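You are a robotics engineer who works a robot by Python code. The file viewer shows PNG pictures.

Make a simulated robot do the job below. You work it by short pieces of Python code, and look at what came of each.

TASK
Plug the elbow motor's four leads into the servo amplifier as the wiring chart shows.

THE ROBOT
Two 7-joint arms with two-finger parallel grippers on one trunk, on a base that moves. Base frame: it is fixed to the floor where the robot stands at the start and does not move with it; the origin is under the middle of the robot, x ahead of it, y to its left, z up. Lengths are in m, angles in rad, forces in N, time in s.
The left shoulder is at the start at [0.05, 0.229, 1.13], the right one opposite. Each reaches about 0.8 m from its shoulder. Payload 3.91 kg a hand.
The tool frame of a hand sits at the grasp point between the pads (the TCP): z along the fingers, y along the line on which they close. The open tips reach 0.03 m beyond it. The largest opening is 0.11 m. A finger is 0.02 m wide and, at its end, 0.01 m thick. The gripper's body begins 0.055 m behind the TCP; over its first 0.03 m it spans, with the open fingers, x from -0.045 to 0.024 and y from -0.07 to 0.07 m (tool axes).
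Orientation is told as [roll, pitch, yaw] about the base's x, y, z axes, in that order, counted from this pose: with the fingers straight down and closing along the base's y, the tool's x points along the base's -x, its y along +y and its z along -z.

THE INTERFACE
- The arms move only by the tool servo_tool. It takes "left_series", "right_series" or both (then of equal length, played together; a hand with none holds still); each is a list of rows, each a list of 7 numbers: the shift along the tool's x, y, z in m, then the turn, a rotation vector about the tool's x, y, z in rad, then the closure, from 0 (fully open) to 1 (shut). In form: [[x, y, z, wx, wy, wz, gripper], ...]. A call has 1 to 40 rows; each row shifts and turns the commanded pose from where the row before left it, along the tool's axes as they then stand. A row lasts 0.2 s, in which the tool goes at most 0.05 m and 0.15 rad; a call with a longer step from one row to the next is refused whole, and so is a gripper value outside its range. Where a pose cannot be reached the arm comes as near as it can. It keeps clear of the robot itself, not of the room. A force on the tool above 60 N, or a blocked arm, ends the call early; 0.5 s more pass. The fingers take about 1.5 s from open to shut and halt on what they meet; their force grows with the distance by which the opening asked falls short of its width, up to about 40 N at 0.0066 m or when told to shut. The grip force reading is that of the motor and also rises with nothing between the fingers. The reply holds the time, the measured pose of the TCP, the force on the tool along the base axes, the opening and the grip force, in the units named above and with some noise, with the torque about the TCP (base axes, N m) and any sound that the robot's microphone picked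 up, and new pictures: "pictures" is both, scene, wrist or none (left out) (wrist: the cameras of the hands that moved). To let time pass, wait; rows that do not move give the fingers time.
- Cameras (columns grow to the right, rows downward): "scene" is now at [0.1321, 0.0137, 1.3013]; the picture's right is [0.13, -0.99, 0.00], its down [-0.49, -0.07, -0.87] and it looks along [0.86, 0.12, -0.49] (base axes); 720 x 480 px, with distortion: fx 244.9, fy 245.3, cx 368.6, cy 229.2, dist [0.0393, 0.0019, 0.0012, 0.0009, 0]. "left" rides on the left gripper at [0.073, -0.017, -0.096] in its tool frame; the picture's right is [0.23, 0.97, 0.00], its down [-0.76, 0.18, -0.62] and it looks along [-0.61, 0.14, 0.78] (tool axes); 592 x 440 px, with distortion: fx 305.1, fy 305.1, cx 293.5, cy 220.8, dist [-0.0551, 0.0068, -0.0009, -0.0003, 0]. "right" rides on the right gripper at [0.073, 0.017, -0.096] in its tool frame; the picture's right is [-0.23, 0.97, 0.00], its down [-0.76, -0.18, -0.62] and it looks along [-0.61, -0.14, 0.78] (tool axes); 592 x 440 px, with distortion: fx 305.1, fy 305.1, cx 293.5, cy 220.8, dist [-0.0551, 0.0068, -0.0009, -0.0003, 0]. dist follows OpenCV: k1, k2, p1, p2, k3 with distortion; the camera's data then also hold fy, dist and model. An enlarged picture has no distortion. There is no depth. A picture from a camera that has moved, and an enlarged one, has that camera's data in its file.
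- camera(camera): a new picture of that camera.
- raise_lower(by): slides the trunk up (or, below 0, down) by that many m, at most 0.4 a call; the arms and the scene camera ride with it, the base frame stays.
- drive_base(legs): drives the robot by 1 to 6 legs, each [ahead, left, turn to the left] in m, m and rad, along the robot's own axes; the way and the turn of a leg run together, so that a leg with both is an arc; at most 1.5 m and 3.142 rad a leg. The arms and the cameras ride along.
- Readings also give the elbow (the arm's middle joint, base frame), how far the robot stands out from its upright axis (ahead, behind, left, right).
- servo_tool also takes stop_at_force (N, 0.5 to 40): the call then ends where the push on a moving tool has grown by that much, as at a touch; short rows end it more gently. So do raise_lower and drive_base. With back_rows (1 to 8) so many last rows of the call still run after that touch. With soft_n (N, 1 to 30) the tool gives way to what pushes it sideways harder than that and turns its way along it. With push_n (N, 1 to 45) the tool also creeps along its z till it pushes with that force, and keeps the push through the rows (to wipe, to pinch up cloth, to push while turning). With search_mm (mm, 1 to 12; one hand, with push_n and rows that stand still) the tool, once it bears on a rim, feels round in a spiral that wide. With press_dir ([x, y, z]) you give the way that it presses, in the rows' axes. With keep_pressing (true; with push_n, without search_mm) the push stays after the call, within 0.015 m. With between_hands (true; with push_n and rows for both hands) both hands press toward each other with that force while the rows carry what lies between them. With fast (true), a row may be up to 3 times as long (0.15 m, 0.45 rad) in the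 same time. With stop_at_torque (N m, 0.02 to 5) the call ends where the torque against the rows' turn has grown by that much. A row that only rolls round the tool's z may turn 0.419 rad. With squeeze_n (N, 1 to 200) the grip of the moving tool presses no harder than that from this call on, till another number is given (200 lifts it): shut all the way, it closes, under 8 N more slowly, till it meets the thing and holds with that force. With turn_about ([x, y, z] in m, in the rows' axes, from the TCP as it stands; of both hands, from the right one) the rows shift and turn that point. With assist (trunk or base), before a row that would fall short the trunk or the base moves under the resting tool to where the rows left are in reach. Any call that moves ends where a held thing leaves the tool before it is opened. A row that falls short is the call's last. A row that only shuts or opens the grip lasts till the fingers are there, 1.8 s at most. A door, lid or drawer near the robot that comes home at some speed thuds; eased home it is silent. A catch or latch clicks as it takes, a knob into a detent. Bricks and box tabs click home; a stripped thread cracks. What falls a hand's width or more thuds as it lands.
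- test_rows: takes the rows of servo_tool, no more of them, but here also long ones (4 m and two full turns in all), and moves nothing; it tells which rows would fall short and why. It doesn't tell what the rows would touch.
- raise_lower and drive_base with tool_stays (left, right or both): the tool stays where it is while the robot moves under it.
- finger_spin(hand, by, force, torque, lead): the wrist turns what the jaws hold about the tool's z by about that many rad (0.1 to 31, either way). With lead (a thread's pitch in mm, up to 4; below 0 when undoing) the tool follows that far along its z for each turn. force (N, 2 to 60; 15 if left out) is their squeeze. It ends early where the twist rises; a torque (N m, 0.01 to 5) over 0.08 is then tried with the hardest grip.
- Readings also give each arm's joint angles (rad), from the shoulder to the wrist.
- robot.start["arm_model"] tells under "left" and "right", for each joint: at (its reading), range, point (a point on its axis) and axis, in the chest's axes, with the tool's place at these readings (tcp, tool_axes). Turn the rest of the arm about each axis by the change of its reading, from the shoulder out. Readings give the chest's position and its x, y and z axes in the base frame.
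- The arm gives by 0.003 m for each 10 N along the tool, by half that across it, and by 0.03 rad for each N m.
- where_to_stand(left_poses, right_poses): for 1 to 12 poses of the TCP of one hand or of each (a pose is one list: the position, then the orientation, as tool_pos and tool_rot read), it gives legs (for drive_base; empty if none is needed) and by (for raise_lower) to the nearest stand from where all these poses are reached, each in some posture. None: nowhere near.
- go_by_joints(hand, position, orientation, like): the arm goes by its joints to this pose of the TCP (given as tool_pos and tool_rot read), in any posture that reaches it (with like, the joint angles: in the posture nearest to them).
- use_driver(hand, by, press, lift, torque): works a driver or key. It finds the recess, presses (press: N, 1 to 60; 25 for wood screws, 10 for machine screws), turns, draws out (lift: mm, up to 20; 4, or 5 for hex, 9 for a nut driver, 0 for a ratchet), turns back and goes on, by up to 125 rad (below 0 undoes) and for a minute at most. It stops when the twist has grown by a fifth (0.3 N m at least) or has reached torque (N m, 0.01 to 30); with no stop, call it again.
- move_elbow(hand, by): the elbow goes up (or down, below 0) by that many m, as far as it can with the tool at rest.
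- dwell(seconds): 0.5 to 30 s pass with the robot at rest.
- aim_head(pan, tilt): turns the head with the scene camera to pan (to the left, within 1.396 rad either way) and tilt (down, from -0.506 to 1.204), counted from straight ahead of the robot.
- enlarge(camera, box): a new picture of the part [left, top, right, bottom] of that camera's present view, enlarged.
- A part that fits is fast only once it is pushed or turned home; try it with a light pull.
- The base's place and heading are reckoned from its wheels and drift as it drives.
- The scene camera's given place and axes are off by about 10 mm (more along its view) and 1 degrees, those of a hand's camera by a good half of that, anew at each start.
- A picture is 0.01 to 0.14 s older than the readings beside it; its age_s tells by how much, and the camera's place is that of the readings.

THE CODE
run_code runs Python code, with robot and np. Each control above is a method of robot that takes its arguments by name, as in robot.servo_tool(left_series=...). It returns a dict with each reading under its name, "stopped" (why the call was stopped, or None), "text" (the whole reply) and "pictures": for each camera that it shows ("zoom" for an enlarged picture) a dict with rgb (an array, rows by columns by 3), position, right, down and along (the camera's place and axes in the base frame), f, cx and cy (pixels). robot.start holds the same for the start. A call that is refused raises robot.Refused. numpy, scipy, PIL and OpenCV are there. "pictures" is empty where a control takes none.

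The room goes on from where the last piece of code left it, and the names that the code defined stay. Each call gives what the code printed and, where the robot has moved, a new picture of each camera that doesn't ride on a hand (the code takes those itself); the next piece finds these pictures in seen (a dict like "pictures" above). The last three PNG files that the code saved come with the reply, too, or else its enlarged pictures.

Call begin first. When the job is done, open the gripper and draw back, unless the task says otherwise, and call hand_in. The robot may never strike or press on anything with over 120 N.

Request:
begin()

```text
The code runs in /workdir/runs/start0.
time_s: 0.0
left_tool_pos: [0.2856, 0.4193, 1.117]
left_tool_rot: [-0.001, -0.002, 0.001]
left_ft_force: [0.2, -0.2, 0.3]
left_torque: [-0.01, 0.01, 0.0]
left_grip_width: 0.1099
left_finger_force: 0.1
left_joint angles: [0.571, 1.813, -0.084, 2.051, 2.004, -1.901, 0.473]
left_elbow: [0.0276, 0.5312, 1.2001]
right_tool_pos: [0.4997, -0.3435, 1.0942]
right_tool_rot: [-0.001, 0.0, 0.0]
right_ft_force: [-0.1, 0.0, 0.2]
right_torque: [0.04, 0.0, 0.02]
right_grip_width: 0.1101
right_finger_force: 0.0
right_joint angles: [2.152, 0.901, -1.96, 1.415, 1.904, -1.705, 0.468]
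right_elbow: [0.2289, -0.4619, 1.2359]
trunk travel left (down, up): [-0.35, 0.153]
robot x, y, heading: [0.002, -0.0006, 0.002]
stands out: [0.546, 0.295, 0.598, 0.528]
chest position: [-0.0003, -0.0002, 1.1299]
chest axes: [[1.0, 0.0, 0.0], [0.0, 1.0, 0.0], [0.0, 0.0, 1.0]]
head pan, tilt: [0.133, 0.515]
at 0 s; pictures: scene
```

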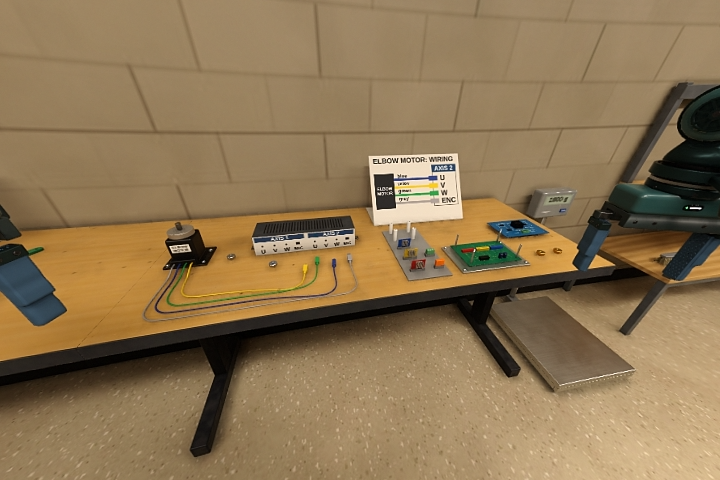

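```python
from PIL import Image
def save(p,name):
    Image.fromarray(p['rgb']).save(name)
for i,b in enumerate([[355,140,475,230],[240,200,370,300],[130,200,380,340]]):
    r=robot.enlarge(camera='scene',box=b)
    save(r['pictures']['zoom'],f'z{i}.png')
    print({k:v for k,v in r['pictures']['zoom'].items() if k!='rgb'}, r['pictures']['zoom']['rgb'].shape)
print(robot.start.keys())
print(robot.start['arm_model'])
print({k:v for k,v in robot.start['pictures']['scene'].items() if k!='rgb'})
```

```text
{'position': array([0.1321, 0.0137, 1.3013]), 'right': array([ 0.1327, -0.9912,  0.    ]), 'down': array([-0.4882, -0.0654, -0.8703]), 'along': array([ 0.8626,  0.1155, -0.4925]), 'f': 1319.5, 'cx': 112.3, 'cy': 477.7, 'age_s': 0.022} (482, 720, 3)
{'position': array([0.1321, 0.0137, 1.3013]), 'right': array([ 0.1327, -0.9912,  0.    ]), 'down': array([-0.4882, -0.0654, -0.8703]), 'along': array([ 0.8626,  0.1155, -0.4925]), 'f': 1186.1, 'cx': 665.1, 'cy': 141.0, 'age_s': 0.022} (482, 720, 3)
{'position': array([0.1321, 0.0137, 1.3013]), 'right': array([ 0.1327, -0.9912,  0.    ]), 'down': array([-0.4882, -0.0654, -0.8703]), 'along': array([ 0.8626,  0.1155, -0.4925]), 'f': 728.2, 'cx': 685.9, 'cy': 121.5, 'age_s': 0.022} (482, 720, 3)
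dict_keys(['stopped', 'text', 'time_s', 'left_tool_pos', 'left_tool_rot', 'left_ft_force', 'left_torque', 'left_grip_width', 'left_finger_force', 'left_joint angles', 'left_elbow', 'right_tool_pos', 'right_tool_rot', 'right_ft_force', 'right_torque', 'right_grip_width', 'right_finger_force', 'right_joint angles', 'right_elbow', 'trunk travel left (down, up)', 'robot x, y, heading', 'stands out', 'chest position', 'chest axes', 'head pan, tilt', 'pictures', 'arm_model'])
{'left': {'at': [0.57125, 1.81357, -0.08412, 2.05111, 2.00329, -1.89997, 0.47264], 'range': [[-1.15192, 2.96706], [-0.40143, 2.56563], [-2.56563, 2.56563], [0.03491, 2.51327], [-2.86234, 2.86234], [-2.00713, 2.00713], [-3.00197, 3.00197]], 'point': [[0.05, 0.1646, 0.0], [0.05, 0.229, 0.0], [0.0379, 0.3193, 0.0188], [0.0274, 0.5303, 0.0721], [0.1141, 0.5064, 0.1111], [0.286, 0.4185, 0.1771], [0.286, 0.4185, 0.1221]], 'axis': [[0.0, -1.0, 0.0], [0.8413, 0.0, 0.5406], [0.13, -0.9707, -0.2022], [0.4522, 0.2395, -0.8591], [-0.8426, 0.4307, -0.3234], [-0.4551, -0.8904, 0.0], [-0.0001, 0.0001, 1.0]], 'slides': [False, False, False, False, False, False, False], 'tcp': [0.286, 0.4185, -0.0129], 'tool_axes': [[-1.0, 0.0, -0.0001], [0.0, 1.0, -0.0001], [0.0001, -0.0001, -1.0]]}, 'right': {'at': [2.15269, 0.90146, -1.95948, 1.41599, 1.90415, -1.70501, 0.4674], 'range': [[-1.15192, 2.96706], [-0.40143, 2.56563], [-2.56563, 2.56563], [0.03491, 2.51327], [-2.86234, 2.86234], [-2.00713, 2.00713], [-3.00197, 3.00197]], 'point': [[0.05, -0.1646, 0.0], [0.05, -0.229, 0.0], [0.0982, -0.3019, 0.0317], [0.227, -0.4606, 0.1074], [0.3197, -0.435, 0.1267], [0.5001, -0.344, 0.154], [0.5001, -0.344, 0.099]], 'axis': [[0.0, -1.0, 0.0], [0.5496, 0.0, -0.8354], [0.5184, -0.7842, 0.341], [-0.2603, 0.2351, 0.9365], [0.8847, 0.4464, 0.1338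], [0.4505, -0.8928, -0.0001], [-0.0001, 0.0001, -1.0]], 'slides': [False, False, False, False, False, False, False], 'tcp': [0.5001, -0.3439, -0.036], 'tool_axes': [[-1.0, 0.0, 0.0001], [0.0, 1.0, 0.0001], [-0.0001, 0.0001, -1.0]]}}
{'position': array([0.1321, 0.0137, 1.3013]), 'right': array([ 0.1327, -0.9912,  0.    ]), 'down': array([-0.4882, -0.0654, -0.8703]), 'along': array([ 0.8626,  0.1155, -0.4925]), 'f': 244.9, 'cx': 368.6, 'cy': 229.2, 'fy': 245.3, 'dist': array([0.0393, 0.0019, 0.0012, 0.0009, 0.    ]), 'model': 'radial', 'age_s': 0.022}
at 0 s; pictures: z0.png, z1.png, z2.png
```

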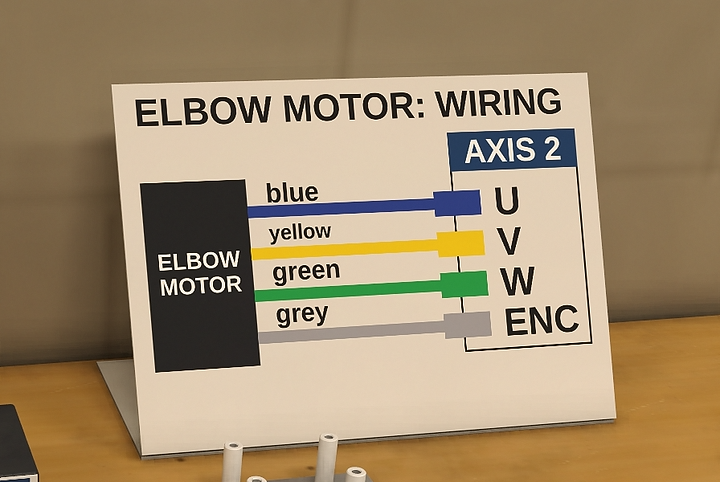

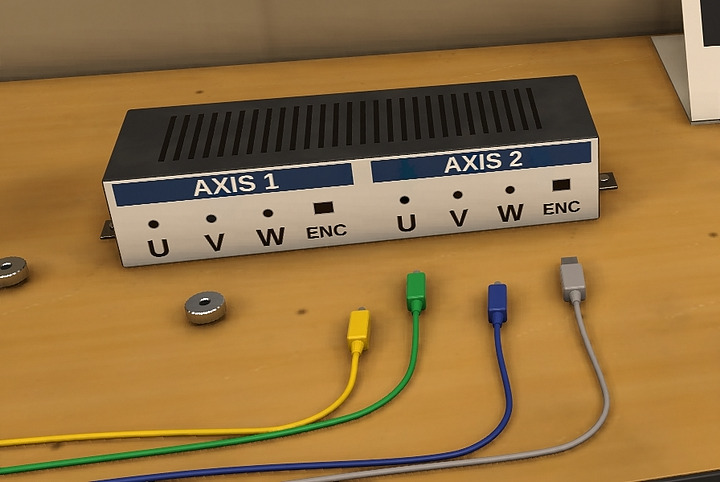

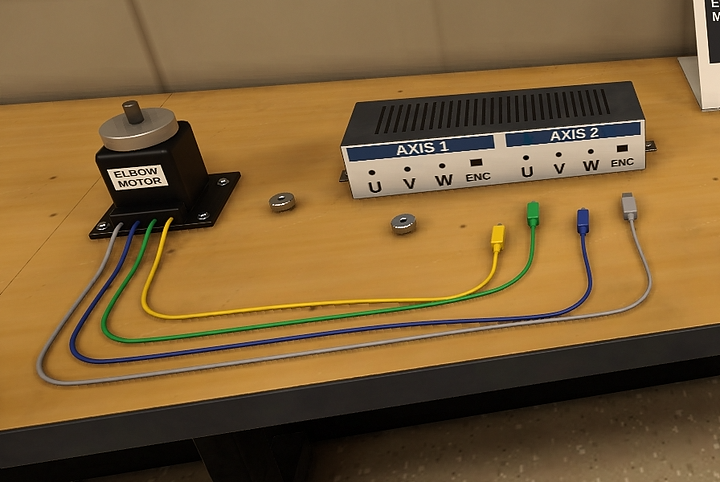

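```python
import cv2
from scipy.spatial.transform import Rotation as Rot
R0=np.array([[-1,0,0],[0,1,0],[0,0,-1.]])
def rpy2R(r): return Rot.from_euler('xyz',r).as_matrix()@R0
def R2rpy(R): return Rot.from_matrix(R@R0.T).as_euler('xyz')
def ray(p,u,v):
    if 'dist' in p and p.get('dist') is not None:
        K=np.array([[p['f'],0,p['cx']],[0,p.get('fy',p['f']),p['cy']],[0,0,1]])
        x,y=cv2.undistortPoints(np.array([[[u,v]]],float),K,np.array(p['dist'],float))[0,0]
    else:
        x,y=(u-p['cx'])/p['f'],(v-p['cy'])/p['f']
    d=np.array(p['along'])+x*np.array(p['right'])+y*np.array(p['down'])
    return np.array(p['position']),d/np.linalg.norm(d)
def onz(p,u,v,z):
    o,d=ray(p,u,v); return o+d*(z-o[2])/d[2]
def proj(p,X):
    X=np.atleast_2d(X)-p['position']
    c=np.stack([X@p['right'],X@p['down'],X@p['along']],1)
    K=np.array([[p['f'],0,p['cx']],[0,p.get('fy',p['f']),p['cy']],[0,0,1]])
    dist=np.array(p['dist'],float) if p.get('dist') is not None else np.zeros(5)
    return cv2.projectPoints(c,np.zeros(3),np.zeros(3),K,dist)[0][:,0]
def tri(obs):
    A=np.zeros((3,3));b=np.zeros(3);L=[]
    for p,u,v in obs:
        o,d=ray(p,u,v);M=np.eye(3)-np.outer(d,d);A+=M;b+=M@o;L.append((o,M))
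    X=np.linalg.solve(A,b)
    return X,[round(float(np.linalg.norm(M@(X-o))),5) for o,M in L]
def info(p): return {k:v for k,v in p.items() if k!='rgb'}
np.set_printoptions(precision=4,suppress=True,linewidth=150)
S0=robot.start['pictures']['scene']
for c in ['left','right']:
    r=robot.camera(camera=c); p=r['pictures'][c]; save(p,c+'.png'); print(info(p))
print(r['text'])
for z in [0.75,0.8,0.85,0.9]:
    print(z,[onz(S0,u,v,z)[:2] for u,v in [(305,268),(350,258),(255,256),(355,246),(0,362),(615,268)]])
```

```text
{'position': array([0.2144, 0.4011, 1.2132]), 'right': array([-0.2272,  0.9738,  0.0005]), 'down': array([0.7617, 0.1775, 0.6232]), 'along': array([ 0.6069,  0.1421, -0.782 ]), 'f': 305.1, 'cx': 293.5, 'cy': 220.8, 'fy': 305.1, 'dist': array([-0.0551,  0.0068, -0.0009, -0.0003,  0.    ]), 'model': 'radial', 'age_s': 0.032}
{'position': array([ 0.428 , -0.3269,  1.1903]), 'right': array([0.2278, 0.9737, 0.0008]), 'down': array([ 0.761 , -0.1786,  0.6236]), 'along': array([ 0.6073, -0.1415, -0.7817]), 'f': 305.1, 'cx': 293.5, 'cy': 220.8, 'fy': 305.1, 'dist': array([-0.0551,  0.0068, -0.0009, -0.0003,  0.    ]), 'model': 'radial', 'age_s': 0.025}
taken
0.75 [array([0.79  , 0.3305]), array([0.8695, 0.1834]), array([0.8358, 0.5444]), array([0.9528, 0.1795]), array([0.3943, 0.8815]), array([ 0.9427, -0.7387])]
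0.8 [array([0.7304, 0.3018]), array([0.8026, 0.168 ]), array([0.772 , 0.4962]), array([0.8783, 0.1645]), array([0.3706, 0.8028]), array([ 0.8692, -0.6704])]
0.85 [array([0.6707, 0.273 ]), array([0.7357, 0.1526]), array([0.7082, 0.4481]), array([0.8039, 0.1494]), array([0.3468, 0.7241]), array([ 0.7957, -0.6022])]
0.9 [array([0.611 , 0.2443]), array([0.6689, 0.1373]), array([0.6444, 0.4   ]), array([0.7295, 0.1344]), array([0.323 , 0.6454]), array([ 0.7221, -0.534 ])]
at 0 s; pictures: left.png, right.png
```

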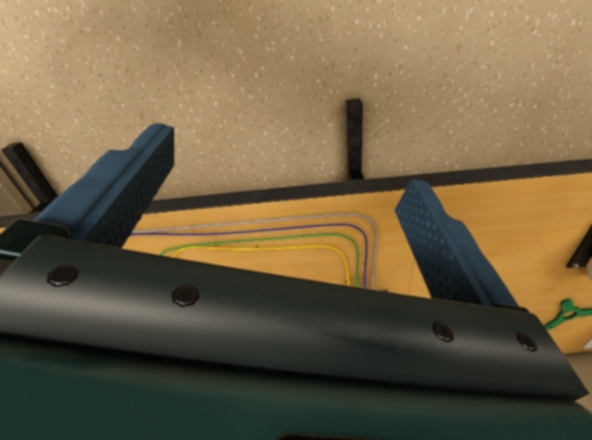

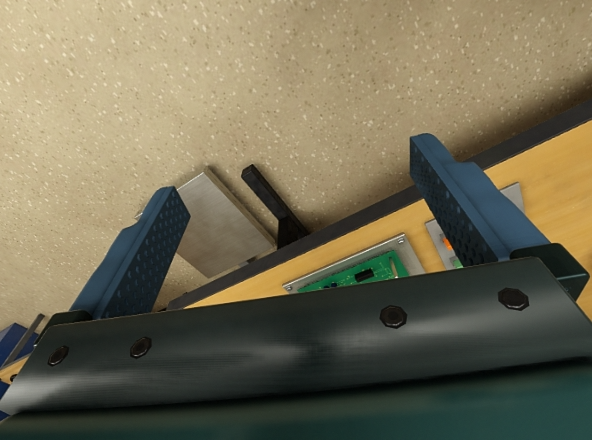

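```python
PL=robot.camera(camera='left')['pictures']['left']
PR=robot.camera(camera='right')['pictures']['right']
z1=robot.enlarge(camera='right',box=[260,180,480,320])['pictures']['zoom']; save(z1,'z0.png')
z2=robot.enlarge(camera='scene',box=[380,215,540,300])['pictures']['zoom']; save(z2,'z1.png')
z3=robot.enlarge(camera='scene',box=[295,225,365,280])['pictures']['zoom']; save(z3,'z2.png')
print(tri([(S0,146,318),(PL,372,218)]))
```

```text
(array([0.4816, 0.5957, 0.8214]), [0.00172, 0.00172])
at 0 s; pictures: z0.png, z1.png, z2.png
```

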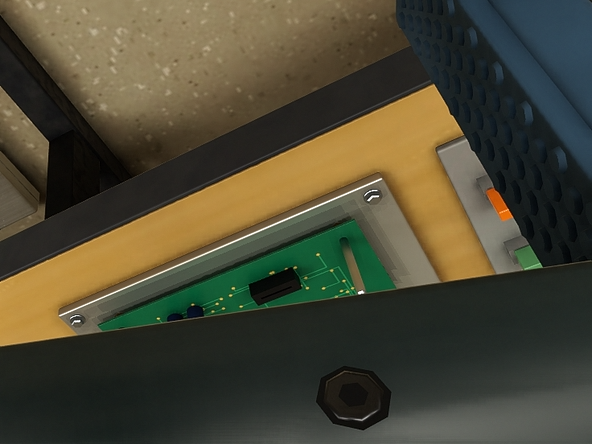

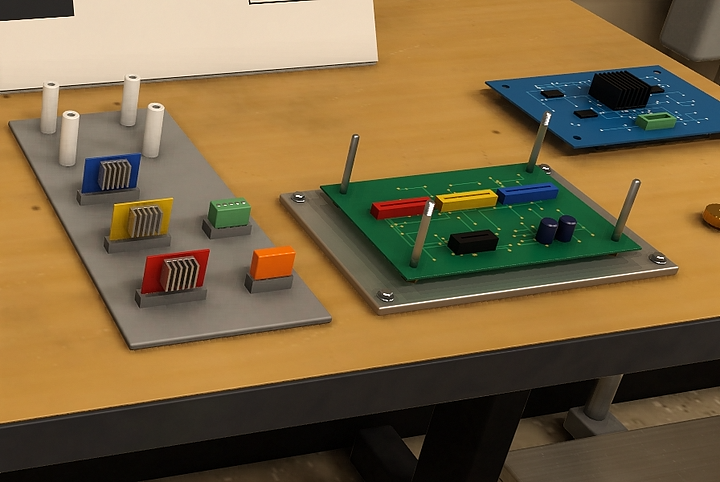

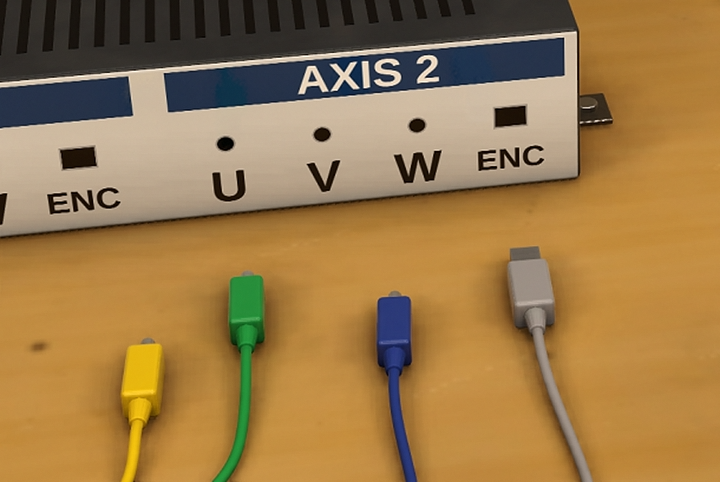

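```python
print(tri([(z1,372,196),(z2,386,296)]),tri([(z1,77,320),(z2,659,259)]))
for z in [0.82,0.85]:
    print(z)
    print('plugs',[onz(z3,u,v,z+0.005) for u,v in [(142,380),(247,310),(394,330),(530,292)]])
    print('amp',onz(z3,0,238,z),onz(z3,578,178,z), onz(S0,255,256,z))
    print('edge',onz(S0,0,362,z),onz(S0,300,312,z),onz(S0,612,267,z))
```

```text
(array([ 0.8391, -0.2213,  0.7706]), [0.006, 0.006]) (array([ 0.9483, -0.4615,  0.7485]), [0.00688, 0.00688])
0.82
plugs [array([0.6985, 0.2863, 0.825 ]), array([0.7427, 0.2626, 0.825 ]), array([0.7381, 0.2061, 0.825 ]), array([0.7673, 0.1619, 0.825 ])]
amp [0.7813 0.3751 0.82  ] [0.853  0.1597 0.82  ] [0.7465 0.477  0.82  ]
edge [0.361  0.7713 0.82  ] [0.5388 0.2405 0.82  ] [ 0.8438 -0.6381  0.82  ]
0.85
plugs [array([0.6628, 0.2691, 0.855 ]), array([0.7042, 0.2469, 0.855 ]), array([0.6999, 0.194 , 0.855 ]), array([0.7273, 0.1526, 0.855 ])]
amp [0.7408 0.3525 0.85  ] [0.808  0.1506 0.85  ] [0.7082 0.4481 0.85  ]
edge [0.3468 0.7241 0.85  ] [0.5134 0.2263 0.85  ] [ 0.7994 -0.5974  0.85  ]
at 0 s; pictures: none, as the robot has not moved
```

```python
r=robot.drive_base(legs=[[0,0,0.32],[0.15,0.10,0]])
print(r['text'])
S1=r['pictures']['scene']
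```

```text
time_s: 2.8
left_tool_pos: [0.2456, 0.6304, 1.1164]
left_tool_rot: [-0.001, 0.0, 0.325]
left_ft_force: [0.6, 0.3, -0.2]
left_torque: [0.0, -0.04, -0.01]
left_grip_width: 0.1099
left_finger_force: 0.0
left_joint angles: [0.571, 1.813, -0.084, 2.051, 2.004, -1.901, 0.473]
left_elbow: [-0.0339, 0.6523, 1.2008]
right_tool_pos: [0.6925, -0.0248, 1.0934]
right_tool_rot: [-0.001, 0.001, 0.324]
right_ft_force: [0.8, -0.2, -0.4]
right_torque: [-0.02, 0.03, 0.01]
right_grip_width: 0.1101
right_finger_force: 0.2
right_joint angles: [2.152, 0.902, -1.96, 1.415, 1.904, -1.705, 0.468]
right_elbow: [0.4705, -0.2233, 1.2353]
trunk travel left (down, up): [-0.35, 0.153]
robot x, y, heading: [0.1063, 0.1423, 0.325]
stands out: [0.546, 0.295, 0.598, 0.528]
chest position: [0.1095, 0.1421, 1.1297]
chest axes: [[0.9479, 0.3186, -0.0005], [-0.3186, 0.9479, -0.0003], [0.0004, 0.0005, 1.0]]
head pan, tilt: [0.133, 0.515]
at 3 s; pictures: scene
```

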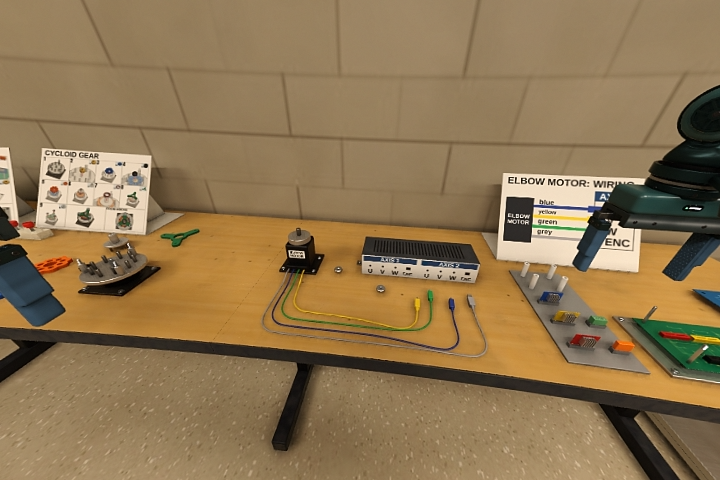

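```python
ST={'last':r}
GR={'left':0.0,'right':0.0}
def pose(h,r=None):
    r=r or ST['last']; return np.array(r[h+'_tool_pos']),rpy2R(r[h+'_tool_rot'])
def rows_to(p0,Ra,p1,Rb,g,step=0.03,astep=0.1):
    rv=Rot.from_matrix(Ra.T@Rb).as_rotvec(); d=np.array(p1)-p0
    n=max(1,int(np.ceil(max(np.linalg.norm(d)/step,np.linalg.norm(rv)/astep))))
    rows=[];R=Ra.copy()
    for i in range(n):
        rows.append(list(R.T@(d/n))+list(rv/n)+[g]); R=R@Rot.from_rotvec(rv/n).as_matrix()
    return [[float(x) for x in row] for row in rows]
def servo(h,rows,**kw):
    r=robot.servo_tool(**{h+'_series':rows},**kw); ST['last']=r; GR[h]=rows[-1][6]
    if r['stopped']: print('STOPPED:',r['stopped'])
    return r
def brief(h,r=None):
    r=r or ST['last']
    print(h,'pos',np.array(r[h+'_tool_pos']),'rot',r[h+'_tool_rot'],'F',r[h+'_ft_force'],'T',r[h+'_torque'],'w',r[h+'_grip_width'],'ff',r[h+'_finger_force'], 'snd' ,[ (k,r[k]) for k in r if 'sound' in k or 'hear' in k])
def goto(h,p,R=None,g=None,step=0.03,astep=0.1,**kw):
    p0,Ra=pose(h)
    if R is None: R=Ra
    rows=rows_to(p0,Ra,p,R,GR[h] if g is None else g,step,astep)
    for i in range(0,len(rows),40):
        r=servo(h,rows[i:i+40],**kw)
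        if r['stopped']: break
    return r
def cam(c): return robot.camera(camera=c)['pictures'][c]
def zoom(c,b): return robot.enlarge(camera=c,box=[int(x) for x in b])['pictures']['zoom']
H=0.322
FW=np.array([np.cos(H),np.sin(H),0]); LF=np.array([-np.sin(H),np.cos(H),0]); UP=np.array([0,0,1.])
def W(a,l,z): return a*FW+l*LF+z*UP
def T(X): X=np.array(X); return np.array([X@FW,X@LF,X[2]])
print(tri([(S0,305,268),(S1,417,302)]),tri([(S0,350,258),(S1,471,301)]),tri([(S0,273,264),(S1,381,288)]))
Rd=rpy2R([0,0,H])
print(T(pose('right')[0]))
r=goto('right',W(0.70,-0.10,1.08),Rd); brief('right')
A1=cam('right'); save(A1,'a.png')
r=goto('right',W(0.74,0.02,1.08),Rd); brief('right')
A2=cam('right'); save(A2,'b.png')
print(r['text'])
```

```text
(array([0.7027, 0.2893, 0.8218]), [0.00117, 0.00117]) (array([0.7806, 0.1642, 0.8135]), [0.00255, 0.00255]) (array([0.7011, 0.3908, 0.8288]), [0.001, 0.001])
[ 0.6491 -0.2427  1.0934]
right pos [0.6951 0.1275 1.0809] rot [0.0, 0.002, 0.324] F [-0.1, -0.5, 0.2] T [0.0, 0.02, 0.0] w 0.1101 ff 0.1 snd []
right pos [0.6954 0.2534 1.0782] rot [0.001, 0.002, 0.325] F [0.1, 0.2, 0.2] T [-0.01, 0.01, 0.0] w 0.1101 ff 0.1 snd []
time_s: 6.1
left_tool_pos: [0.2458, 0.6303, 1.1168]
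left_tool_rot: [-0.001, 0.0, 0.325]
left_ft_force: [-0.1, -0.4, -0.7]
left_torque: [-0.02, -0.03, -0.03]
left_grip_width: 0.1099
left_finger_force: 0.1
left_joint angles: [0.581, 1.812, -0.096, 2.054, 2.0, -1.897, 0.473]
left_elbow: [-0.034, 0.6546, 1.2049]
right_tool_pos: [0.6954, 0.2534, 1.0782]
right_tool_rot: [0.001, 0.002, 0.325]
right_ft_force: [0.1, 0.2, 0.2]
right_torque: [-0.01, 0.01, 0.0]
right_grip_width: 0.1101
right_finger_force: 0.1
right_joint angles: [1.932, 0.115, -1.864, 0.796, 1.998, -1.653, 0.642]
right_elbow: [0.5135, 0.0173, 1.2352]
right joints allow a turn about the tool's z of: [2.443, -3.665]
trunk travel left (down, up): [-0.35, 0.153]
robot x, y, heading: [0.1066, 0.1427, 0.325]
stands out: [0.639, 0.295, 0.598, 0.317]
chest position: [0.1093, 0.1419, 1.1325]
chest axes: [[0.9479, 0.3185, 0.0], [-0.3185, 0.9479, 0.0001], [0.0, -0.0001, 1.0]]
head pan, tilt: [0.133, 0.515]
at 6 s; pictures: scene, a.png, b.png
```

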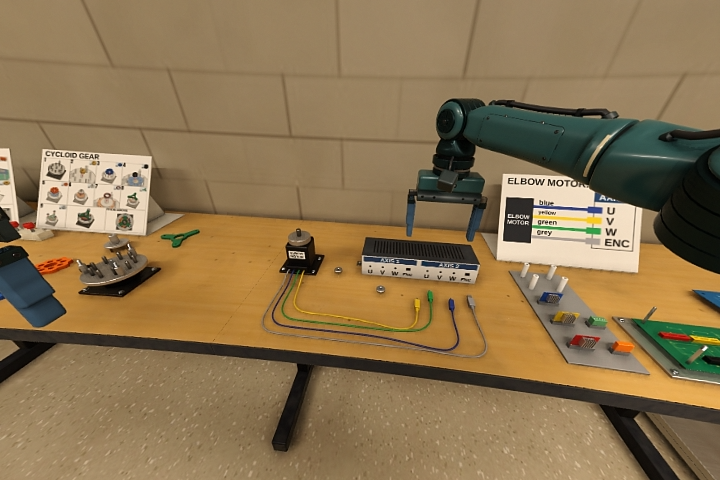

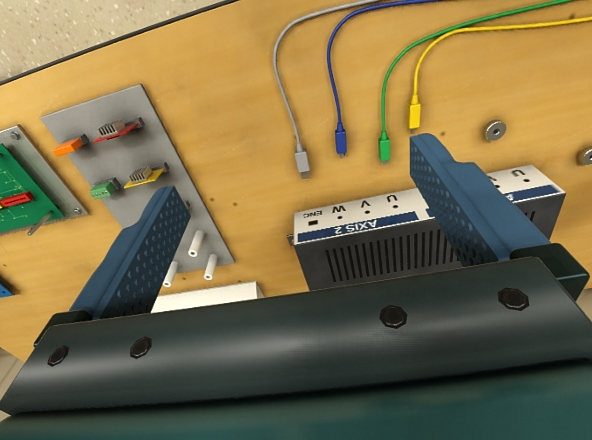

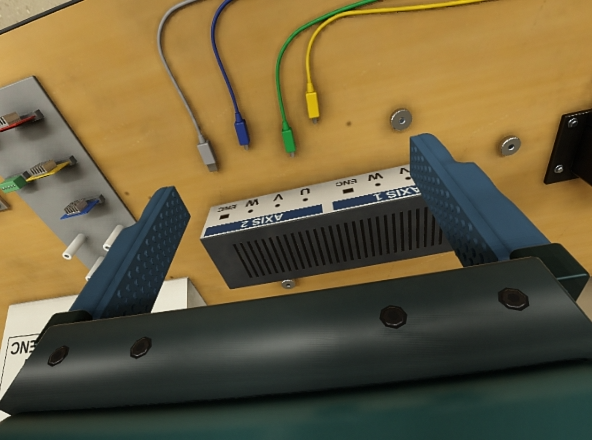

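```python
pts={'grey':((302,161),(206,153)),'blue':((341,141),(242,134)),'green':((384,149),(289,141)),'yellow':((415,115),(312,105)),
'washer':((494,130),(400,118)),'ENC':((313,222),(224,216)),'W':((340,217),(251,211)),'V':((367,212),(278,206)),'U':((396,207),(306,200)),'spot':((449,133),(348,124)),'corner':((294,213),(209,208))}
for k,(a,b) in pts.items():
    X,e=tri([(A1,*a),(A2,*b)]); print(k,T(X),e)
print(T([0.1066,0.1427,0]))
print(T(onz(S1,300,363,0.82)),T(onz(S1,600,396,0.82)),T(onz(S1,280,448,0.0)))
print(robot.where_to_stand(right_poses=[list(W(0.85,-0.1,0.87))+[0,0,H],list(W(0.85,0.0,0.87))+[0,0,H],list(W(0.74,0.05,0.85))+[0,0,H]])['text'])
```

```text
grey [ 0.8147 -0.1127  0.8138] [0.00029, 0.00029]
blue [ 0.8002 -0.059   0.8123] [0.00094, 0.00094]
green [ 0.8246 -0.0049  0.8086] [0.00027, 0.00027]
yellow [0.7837 0.0323 0.8167] [0.00036, 0.00036]
washer [0.8236 0.1322 0.8148] [0.00093, 0.00093]
ENC [ 0.8991 -0.1153  0.8393] [0.00015, 0.00015]
W [ 0.9007 -0.0766  0.837 ] [7e-05, 7e-05]
V [ 0.9016 -0.0384  0.8357] [4e-05, 4e-05]
U [0.8985 0.0011 0.8392] [0.00045, 0.00045]
spot [0.8099 0.0692 0.8293] [0.00072, 0.00072]
corner [ 0.8965 -0.1424  0.8144] [0.00052, 0.00052]
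[0.1463 0.1016 0.    ]
[0.5626 0.2928 0.82  ] [ 0.586  -0.2567  0.82  ] [0.6948 0.5411 0.    ]
legs: [[0.225, 0.0, 0.0]]
by: 0.0
at 6 s; pictures: scene
```

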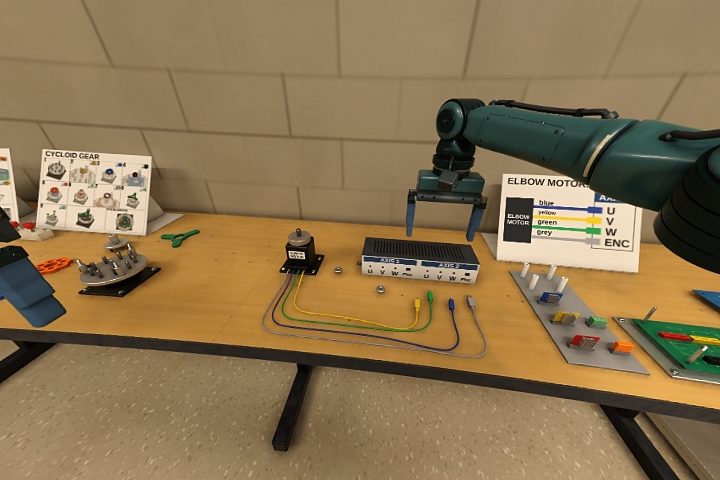

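```python
r=goto('right',W(0.60,-0.15,1.08),Rd); brief('right')
r=robot.aim_head(pan=0.0,tilt=1.2); ST['last']=r; S2=r['pictures']['scene']; print(info(S2))
print(T(S2['position']))
r=goto('right',W(0.60,-0.15,1.08),rpy2R([0,0,H+np.pi/2]),astep=0.14); brief('right')
save(cam('right'),'a.png')
r=goto('right',W(0.60,-0.15,1.08),Rd,astep=0.14); brief('right')
```

```text
right pos [0.6172 0.0484 1.0809] rot [0.0, -0.007, 0.315] F [0.9, 0.2, 0.2] T [0.02, 0.0, -0.03] w 0.1101 ff 0.0 snd []
{'position': array([0.1951, 0.1714, 1.2423]), 'right': array([ 0.317 , -0.9484,  0.    ]), 'down': array([-0.8837, -0.2954, -0.363 ]), 'along': array([ 0.3443,  0.1151, -0.9318]), 'f': 244.9, 'cx': 368.6, 'cy': 229.2, 'fy': 245.3, 'dist': array([0.0393, 0.0019, 0.0012, 0.0009, 0.    ]), 'model': 'radial', 'age_s': 0.026}
[0.2393 0.1008 1.2423]
right pos [0.617  0.0467 1.0812] rot [0.003, -0.008, 1.893] F [0.0, -0.5, 0.0] T [0.0, 0.01, 0.04] w 0.1101 ff 0.0 snd []
right pos [0.6168 0.047  1.0779] rot [-0.003, 0.001, 0.316] F [-0.1, -0.7, -0.5] T [-0.01, -0.01, 0.0] w 0.1101 ff 0.1 snd []
at 15 s; pictures: scene, a.png
```

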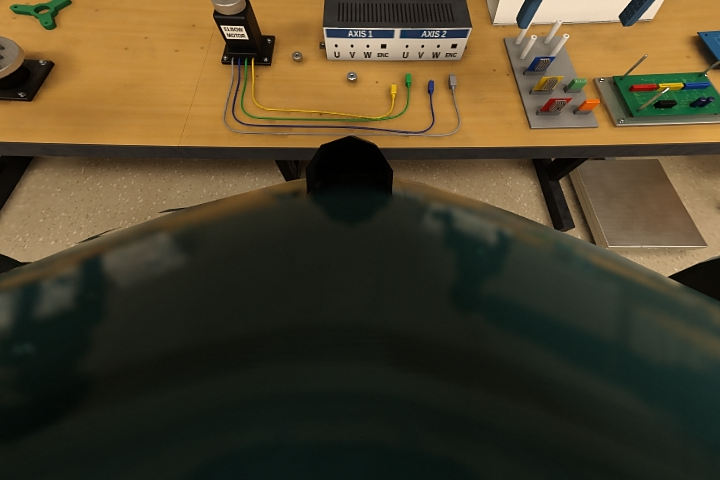

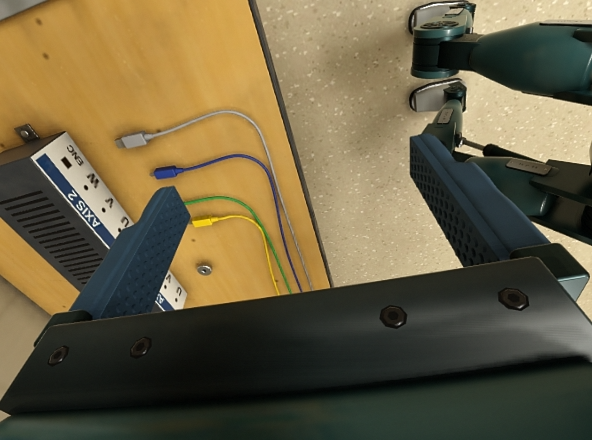

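```python
r=robot.drive_base(legs=[[0.21,0.0,0]]); ST['last']=r
print(r['text'])
r=robot.aim_head(pan=-0.15,tilt=0.8); ST['last']=r; S3=r['pictures']['scene']
print(T(pose('right')[0]),T(pose('left')[0]))
```

```text
time_s: 17.1
left_tool_pos: [0.4409, 0.6978, 1.1168]
left_tool_rot: [-0.001, 0.0, 0.325]
left_ft_force: [0.5, -0.2, -0.3]
left_torque: [0.0, -0.03, 0.01]
left_grip_width: 0.1099
left_finger_force: 0.1
left_joint angles: [0.571, 1.812, -0.08, 2.051, 2.004, -1.902, 0.473]
left_elbow: [0.1597, 0.7208, 1.2019]
right_tool_pos: [0.8096, 0.1143, 1.0784]
right_tool_rot: [-0.004, 0.0, 0.322]
right_ft_force: [-0.3, 0.2, 0.2]
right_torque: [0.02, -0.01, -0.04]
right_grip_width: 0.1101
right_finger_force: 0.1
right_joint angles: [2.161, 0.874, -1.913, 1.74, 1.951, -1.635, 0.817]
right_elbow: [0.6678, -0.1487, 1.2429]
trunk travel left (down, up): [-0.35, 0.153]
robot x, y, heading: [0.303, 0.21, 0.325]
stands out: [0.499, 0.295, 0.598, 0.525]
chest position: [0.3032, 0.2102, 1.1289]
chest axes: [[0.9476, 0.3196, -0.0003], [-0.3196, 0.9476, 0.0], [0.0003, 0.0001, 1.0]]
head pan, tilt: [-0.002, 1.199]
[ 0.8044 -0.1479  1.0785] [0.6394 0.5224 1.1168]
at 18 s; pictures: scene
```

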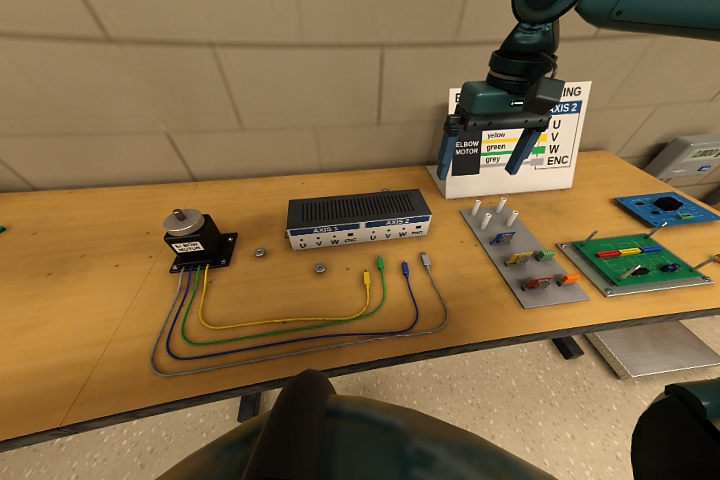

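```python
def RR(yaw=0,pitch=0,roll=0): return rpy2R([roll,pitch,H+yaw])
r=goto('right',W(0.80,-0.05,0.93),RR(0,-0.15)); brief('right'); print(r['right_joint angles'],r['right_elbow'])
B1=cam('right'); save(B1,'a.png')
B1z=zoom('right',[180,60,420,260]); save(B1z,'b.png')
```

```text
right pos [0.7763 0.2075 0.9318] rot [0.004, -0.152, 0.315] F [-0.5, -0.4, -0.3] T [0.01, 0.02, 0.02] w 0.1101 ff 0.1 snd []
[1.923, 0.681, -2.03, 1.946, 1.602, -1.206, 1.232] [0.7096, -0.0863, 1.2057]
at 20 s; pictures: scene, a.png, b.png
```

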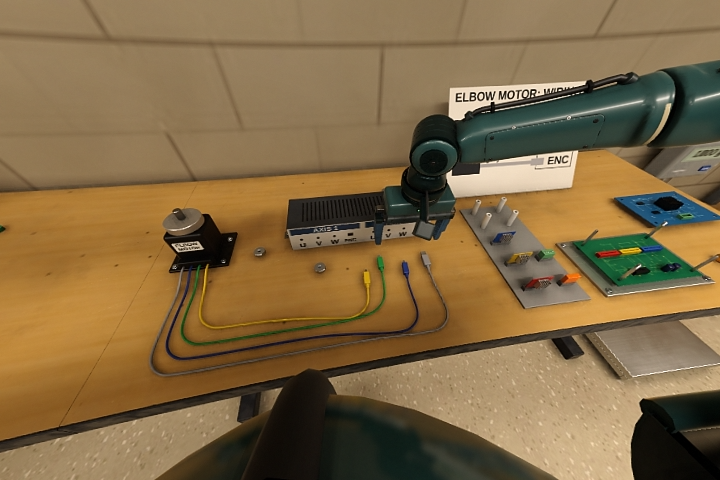

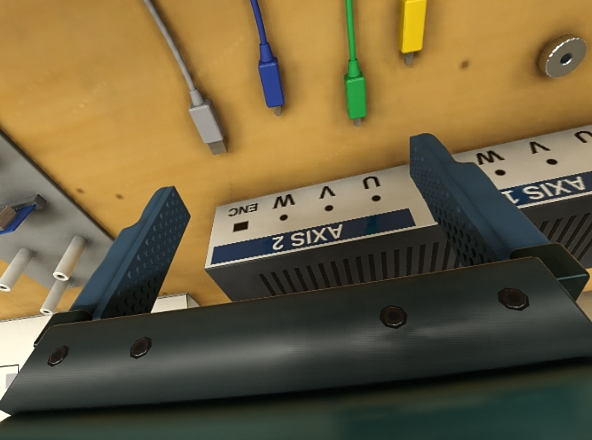

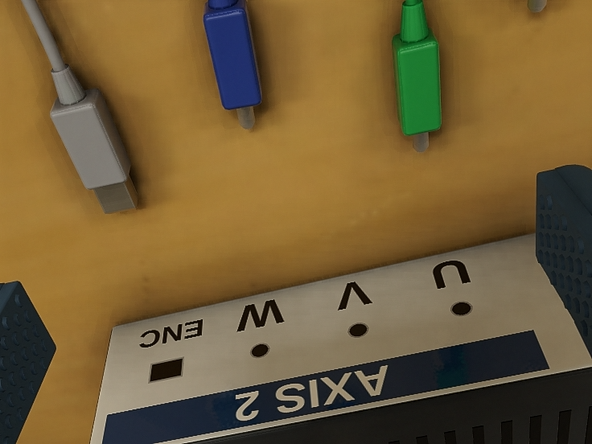

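```python
from scipy import ndimage as ndi
def dark_blob(p,u,v,rad):
    g=p['rgb'].astype(float).mean(2)
    u0,v0=int(round(u)),int(round(v))
    x0,x1,y0,y1=max(0,u0-rad),min(g.shape[1],u0+rad+1),max(0,v0-rad),min(g.shape[0],v0+rad+1)
    s=g[y0:y1,x0:x1]
    if s.size<50: return None
    hi=np.percentile(s,70); lo=np.percentile(s,0.5)
    m=s<(lo+0.4*(hi-lo))
    lab,n=ndi.label(m); best=None
    for i in range(1,n+1):
        yy,xx=np.nonzero(lab==i)
        if len(yy)<12 or yy.min()==0 or xx.min()==0 or yy.max()==s.shape[0]-1 or xx.max()==s.shape[1]-1: continue
        hull=cv2.contourArea(cv2.convexHull(np.stack([xx,yy],1).astype(np.int32)))
        if len(yy)<0.9*hull: continue
        d=np.hypot(xx.mean()+x0-u,yy.mean()+y0-v)
        if best is None or d<best[0]: best=(d,xx.mean()+x0,yy.mean()+y0,len(yy))
    return best
SK={}
for k,uv in {'ENC':(166,370),'W':(260,350),'V':(358,330),'U':(461,308)}.items():
    o,d=ray(B1z,*uv); t=(0.897-o@FW)/(d@FW); SK[k]=o+t*d; print(k,T(SK[k]))
CAMT={'right':np.array([0.073,0.017,-0.096]),'left':np.array([0.073,-0.017,-0.096])}
def meanpose(h,n=4):
    ps=[];rs=[]
    for i in range(n):
        r=robot.dwell(seconds=0.5); ST['last']=r
        ps.append(r[h+'_tool_pos']); rs.append(Rot.from_matrix(rpy2R(r[h+'_tool_rot'])))
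    return np.mean(ps,0),Rot.concatenate(rs).mean().as_matrix(),np.std(ps,0)
print(meanpose('right',8))
print([info(cam('right'))['position'] for i in range(4)])
def zoom_at(c,X,half=60,p=None):
    p=p or cam(c); uv=proj(p,X).mean(0)
    hw=half; hh=half*440/592
    u=np.clip(uv[0],hw,592-hw); v=np.clip(uv[1],hh,440-hh)
    return zoom(c,[u-hw,v-hh,u+hw,v+hh])
CAL=[]
C0=(SK['W']+SK['V'])/2
def view(h,R,off):
    # off: target in tool frame
    return C0-R@np.array(off)
for yaw,pitch,roll,off in [(0,-0.15,0,(-0.07,-0.02,0.11)),(0,-0.6,0,(-0.04,-0.02,0.11)),(0.6,-0.5,0,(-0.04,-0.02,0.12)),(-0.6,-0.5,0,(-0.04,-0.02,0.12)),(0,-0.4,0.35,(-0.04,-0.02,0.13)),(0,-0.4,-0.35,(-0.04,-0.02,0.13)),(0,-0.8,0,(0.01,-0.01,0.13))]:
    R=RR(yaw,pitch,roll); P=view('right',R,off); 
    low=min((P+R@np.array(q))[2] for q in [(0.01,0.065,0.03),(0.01,-0.065,0.03),(0.1,0.04,-0.08),(0.1,-0.02,-0.08)])
    print(T(P),round(low,3))
```

```text
ENC [ 0.897  -0.1143  0.8387]
W [ 0.897  -0.0758  0.8375]
V [ 0.897  -0.0371  0.8368]
U [0.897  0.0021 0.8355]
(array([0.7764, 0.2073, 0.932 ]), array([[-0.9395, -0.3124,  0.1404],
       [-0.3082,  0.9499,  0.0513],
       [-0.1494,  0.0049, -0.9888]]), array([0., 0., 0.]))
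[array([0.6893, 0.1963, 1.0167]), array([0.6893, 0.1963, 1.0167]), array([0.6893, 0.1963, 1.0167]), array([0.6893, 0.1963, 1.0167])]
[ 0.8113 -0.0365  0.9355] 0.904
[ 0.8019 -0.0365  0.9054] 0.875
[ 0.8093 -0.0923  0.9233] 0.892
[0.8318 0.0124 0.9233] 0.892
[ 0.8099 -0.0823  0.9404] 0.89
[0.8153 0.0069 0.9277] 0.877
[ 0.8107 -0.0465  0.9349] 0.907
at 24 s; pictures: scene
```

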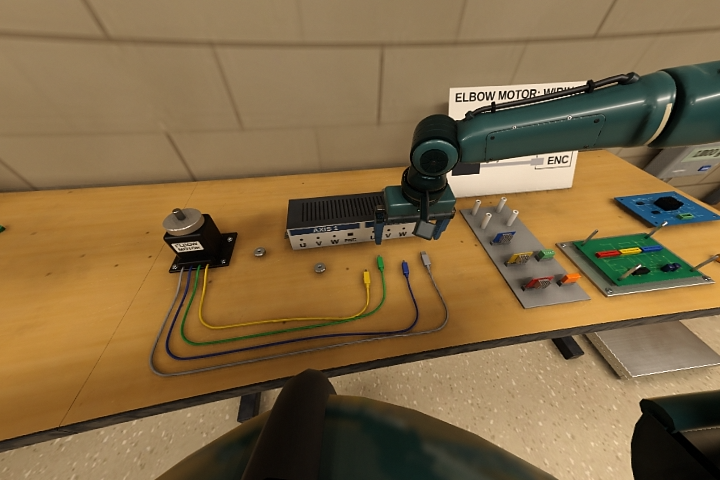

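```python
def observe(h,CALlist,keys=('ENC','W','V','U')):
    p=cam(h); obs={}; tiles=[]
    for k in keys:
        uv=proj(p,SK[k])[0]
        if not(20<uv[0]<570 and 20<uv[1]<420): continue
        z=zoom_at(h,SK[k],half=55,p=p); uv=proj(z,SK[k])[0]
        b=dark_blob(z,uv[0],uv[1],110)
        im=z['rgb'].copy()
        if b is not None:
            obs[k]=(z,b[1],b[2]); cv2.circle(im,(int(b[1]),int(b[2])),3,(255,0,0),-1)
        cv2.circle(im,(int(uv[0]),int(uv[1])),3,(0,255,0),-1)
        u,v=int(np.clip(uv[0],100,492)),int(np.clip(uv[1],75,365))
        tiles.append(im[v-75:v+75,u-100:u+100])
    CALlist.append((pose(h),obs))
    while len(tiles)<4: tiles.append(np.zeros((150,200,3),np.uint8))
    return np.hstack(tiles)
rowsI=[]
for yaw,pitch,roll,off in [(0,-0.15,0,(-0.07,-0.02,0.11)),(0,-0.6,0,(-0.04,-0.02,0.11)),(0.6,-0.5,0,(-0.04,-0.02,0.12)),(0,-0.4,0.35,(-0.04,-0.02,0.13)),(-0.6,-0.5,0,(-0.04,-0.02,0.12)),(0,-0.4,-0.35,(-0.04,-0.02,0.13)),(0,-0.8,0,(0.01,-0.01,0.13))]:
    R=RR(yaw,pitch,roll); P=view('right',R,off)
    r=goto('right',P,R); ST['last']=robot.dwell(seconds=0.5); brief('right')
    rowsI.append(observe('right',CAL))
Image.fromarray(np.vstack(rowsI)).save('a.png')
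```

```text
right pos [0.7796 0.2225 0.9352] rot [-0.002, -0.146, 0.327] F [-0.1, -0.3, 0.7] T [0.0, 0.0, 0.0] w 0.1101 ff 0.0 snd []
right pos [0.7743 0.2183 0.9048] rot [-0.001, -0.602, 0.324] F [-0.1, 0.1, -0.1] T [0.01, 0.01, 0.03] w 0.1101 ff 0.1 snd []
right pos [0.7955 0.1688 0.9198] rot [-0.001, -0.505, 0.923] F [0.4, 0.2, -0.4] T [0.02, -0.01, -0.01] w 0.1101 ff 0.1 snd []
right pos [0.7963 0.1785 0.9424] rot [0.342, -0.399, 0.321] F [0.3, -0.7, 0.0] T [0.01, -0.02, 0.04] w 0.1101 ff 0.2 snd []
right pos [0.7818 0.2761 0.925 ] rot [0.001, -0.496, -0.275] F [0.3, 0.0, 0.7] T [-0.03, -0.01, 0.01] w 0.1101 ff 0.1 snd []
right pos [0.7729 0.2631 0.9268] rot [-0.343, -0.4, 0.318] F [-1.7, -0.2, -0.7] T [0.0, -0.01, -0.01] w 0.1101 ff 0.0 snd []
right pos [0.7841 0.2119 0.9345] rot [-0.007, -0.803, 0.323] F [0.1, 0.7, -0.1] T [0.0, -0.01, 0.02] w 0.1101 ff 0.1 snd []
at 38 s; pictures: scene, a.png
```

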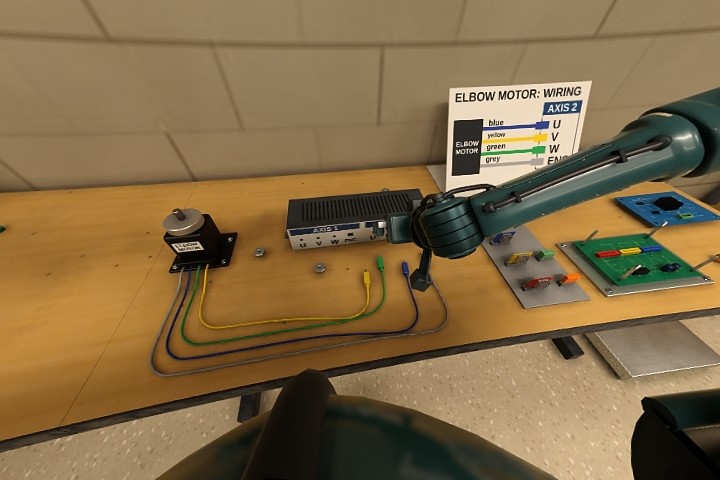

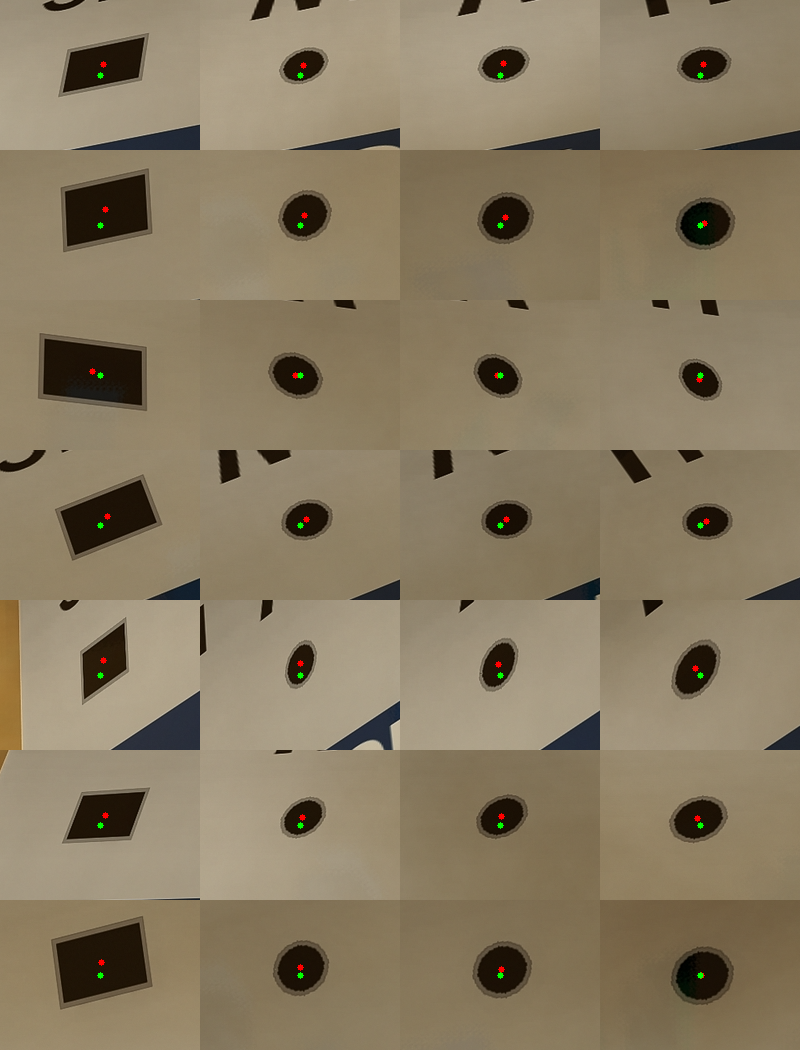

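```python
from scipy.optimize import least_squares
def corr(p,x):
    q=dict(p); Rc=np.stack([p['right'],p['down'],p['along']],1)
    U_,_,Vt=np.linalg.svd(Rc); Rc=U_@Vt
    q['position']=np.array(p['position'])+Rc@x[:3]
    Rn=Rc@Rot.from_rotvec(x[3:6]).as_matrix()
    q['right'],q['down'],q['along']=Rn[:,0],Rn[:,1],Rn[:,2]
    return q
keys=['ENC','W','V','U']
def res(x,CALl):
    out=[]
    for ps,obs in CALl:
        for k,(z,u,v) in obs.items():
            X=x[6+3*keys.index(k):9+3*keys.index(k)]
            o,d=ray(corr(z,x[:6]),u,v); e=(X-o)-d*((X-o)@d); out+=list(e*1000)
    out+=list(x[:3]/0.006*0.3)+list(x[3:6]/0.01*0.3)
    return np.array(out)
x0=np.concatenate([np.zeros(6)]+[SK[k] for k in keys])
s=least_squares(res,x0,args=(CAL,),x_scale=0.001)
print(np.sqrt(np.mean(res(x0,CAL)**2)),np.sqrt(np.mean(s.fun**2)),s.x[:6])
cov=np.linalg.inv(s.jac.T@s.jac)*np.mean(s.fun**2)*1.5; print(np.sqrt(np.diag(cov)))
for i,k in enumerate(keys): print(k,T(s.x[6+3*i:9+3*i]))
print(s.fun[:-6].reshape(len(CAL),-1).round(2))
XC={'right':s.x[:6]}
```

```text
0.8207821487060579 0.28252373997488217 [ 0.0022  0.0023 -0.0017 -0.0009 -0.0018  0.0055]
[0.0014 0.0011 0.0007 0.0041 0.0052 0.0034 0.0004 0.0004 0.0005 0.0004 0.0003 0.0005 0.0004 0.0004 0.0005 0.0004 0.0004 0.0005]
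ENC [ 0.899  -0.1131  0.838 ]
W [ 0.8982 -0.074   0.8382]
V [ 0.8975 -0.0349  0.8383]
U [0.8968 0.0043 0.8385]
[[ 0.2   0.13  0.18  0.23  0.04  0.22  0.26  0.02  0.24  0.29  0.02  0.26]
 [ 0.08 -0.14  0.19  0.08 -0.18  0.13  0.07 -0.22  0.03  0.08 -0.25 -0.06]
 [-0.49  0.36 -0.41 -0.48  0.26 -0.34 -0.45  0.17 -0.3  -0.44  0.1  -0.3 ]
 [-0.29 -0.74 -0.52 -0.3  -0.48 -0.55 -0.36 -0.23 -0.5  -0.45 -0.02 -0.42]
 [ 0.14  0.35 -0.17  0.09  0.39 -0.18  0.06  0.4  -0.14  0.01  0.41 -0.1 ]
 [ 0.24 -0.13  0.49  0.29 -0.16  0.51  0.34 -0.16  0.52  0.41 -0.16  0.53]
 [ 0.13  0.17  0.24  0.09  0.13  0.2   0.07  0.02  0.14  0.1  -0.1   0.08]]
at 38 s; pictures: none, as the robot has not moved
```

```python
for i,k in enumerate(keys): SK[k]=s.x[6+3*i:9+3*i].copy()
_cam,_zoom=cam,zoom
def cam(c):
    p=robot.camera(camera=c)['pictures'][c]
    return corr(p,XC[c]) if c in XC else p
def zoom(c,b):
    p=robot.enlarge(camera=c,box=[int(x) for x in b])['pictures']['zoom']
    return corr(p,XC[c]) if c in XC else p
PLG={'grey':W(0.815,-0.112,0.812),'blue':W(0.80,-0.058,0.812),'green':W(0.823,-0.004,0.812),'yellow':W(0.784,0.033,0.812)}
def plugviews(h='right',half=50):
    p=cam(h); return {k:zoom_at(h,X,half=half,p=p) for k,X in PLG.items()}
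def mosaic(ims,name,cols=2):
    ims=[i['rgb'] if isinstance(i,dict) else i for i in ims]
    while len(ims)%cols: ims.append(np.zeros_like(ims[0]))
    Image.fromarray(np.vstack([np.hstack(ims[i:i+cols]) for i in range(0,len(ims),cols)])).save(name)
r=goto('right',W(0.80,-0.04,0.93),RR(0,0.0)); 
r=goto('right',W(0.80,-0.04,0.90),RR(0,0.25)); ST['last']=robot.dwell(seconds=0.5); brief('right')
V1=plugviews(); mosaic(list(V1.values()),'a.png'); save(cam('right'),'c.png')
r=goto('right',W(0.74,-0.04,0.90),RR(0,-0.3)); ST['last']=robot.dwell(seconds=0.5); brief('right')
V2=plugviews(); mosaic(list(V2.values()),'b.png')
```

```text
right pos [0.7718 0.2165 0.899 ] rot [-0.003, 0.244, 0.323] F [-0.1, 0.1, 0.4] T [-0.02, 0.03, 0.03] w 0.1101 ff 0.1 snd []
right pos [0.7156 0.1955 0.901 ] rot [0.0, -0.295, 0.323] F [0.8, 0.4, -0.2] T [0.0, -0.01, -0.02] w 0.1101 ff 0.1 snd []
at 44 s; pictures: scene, a.png, c.png, b.png
```

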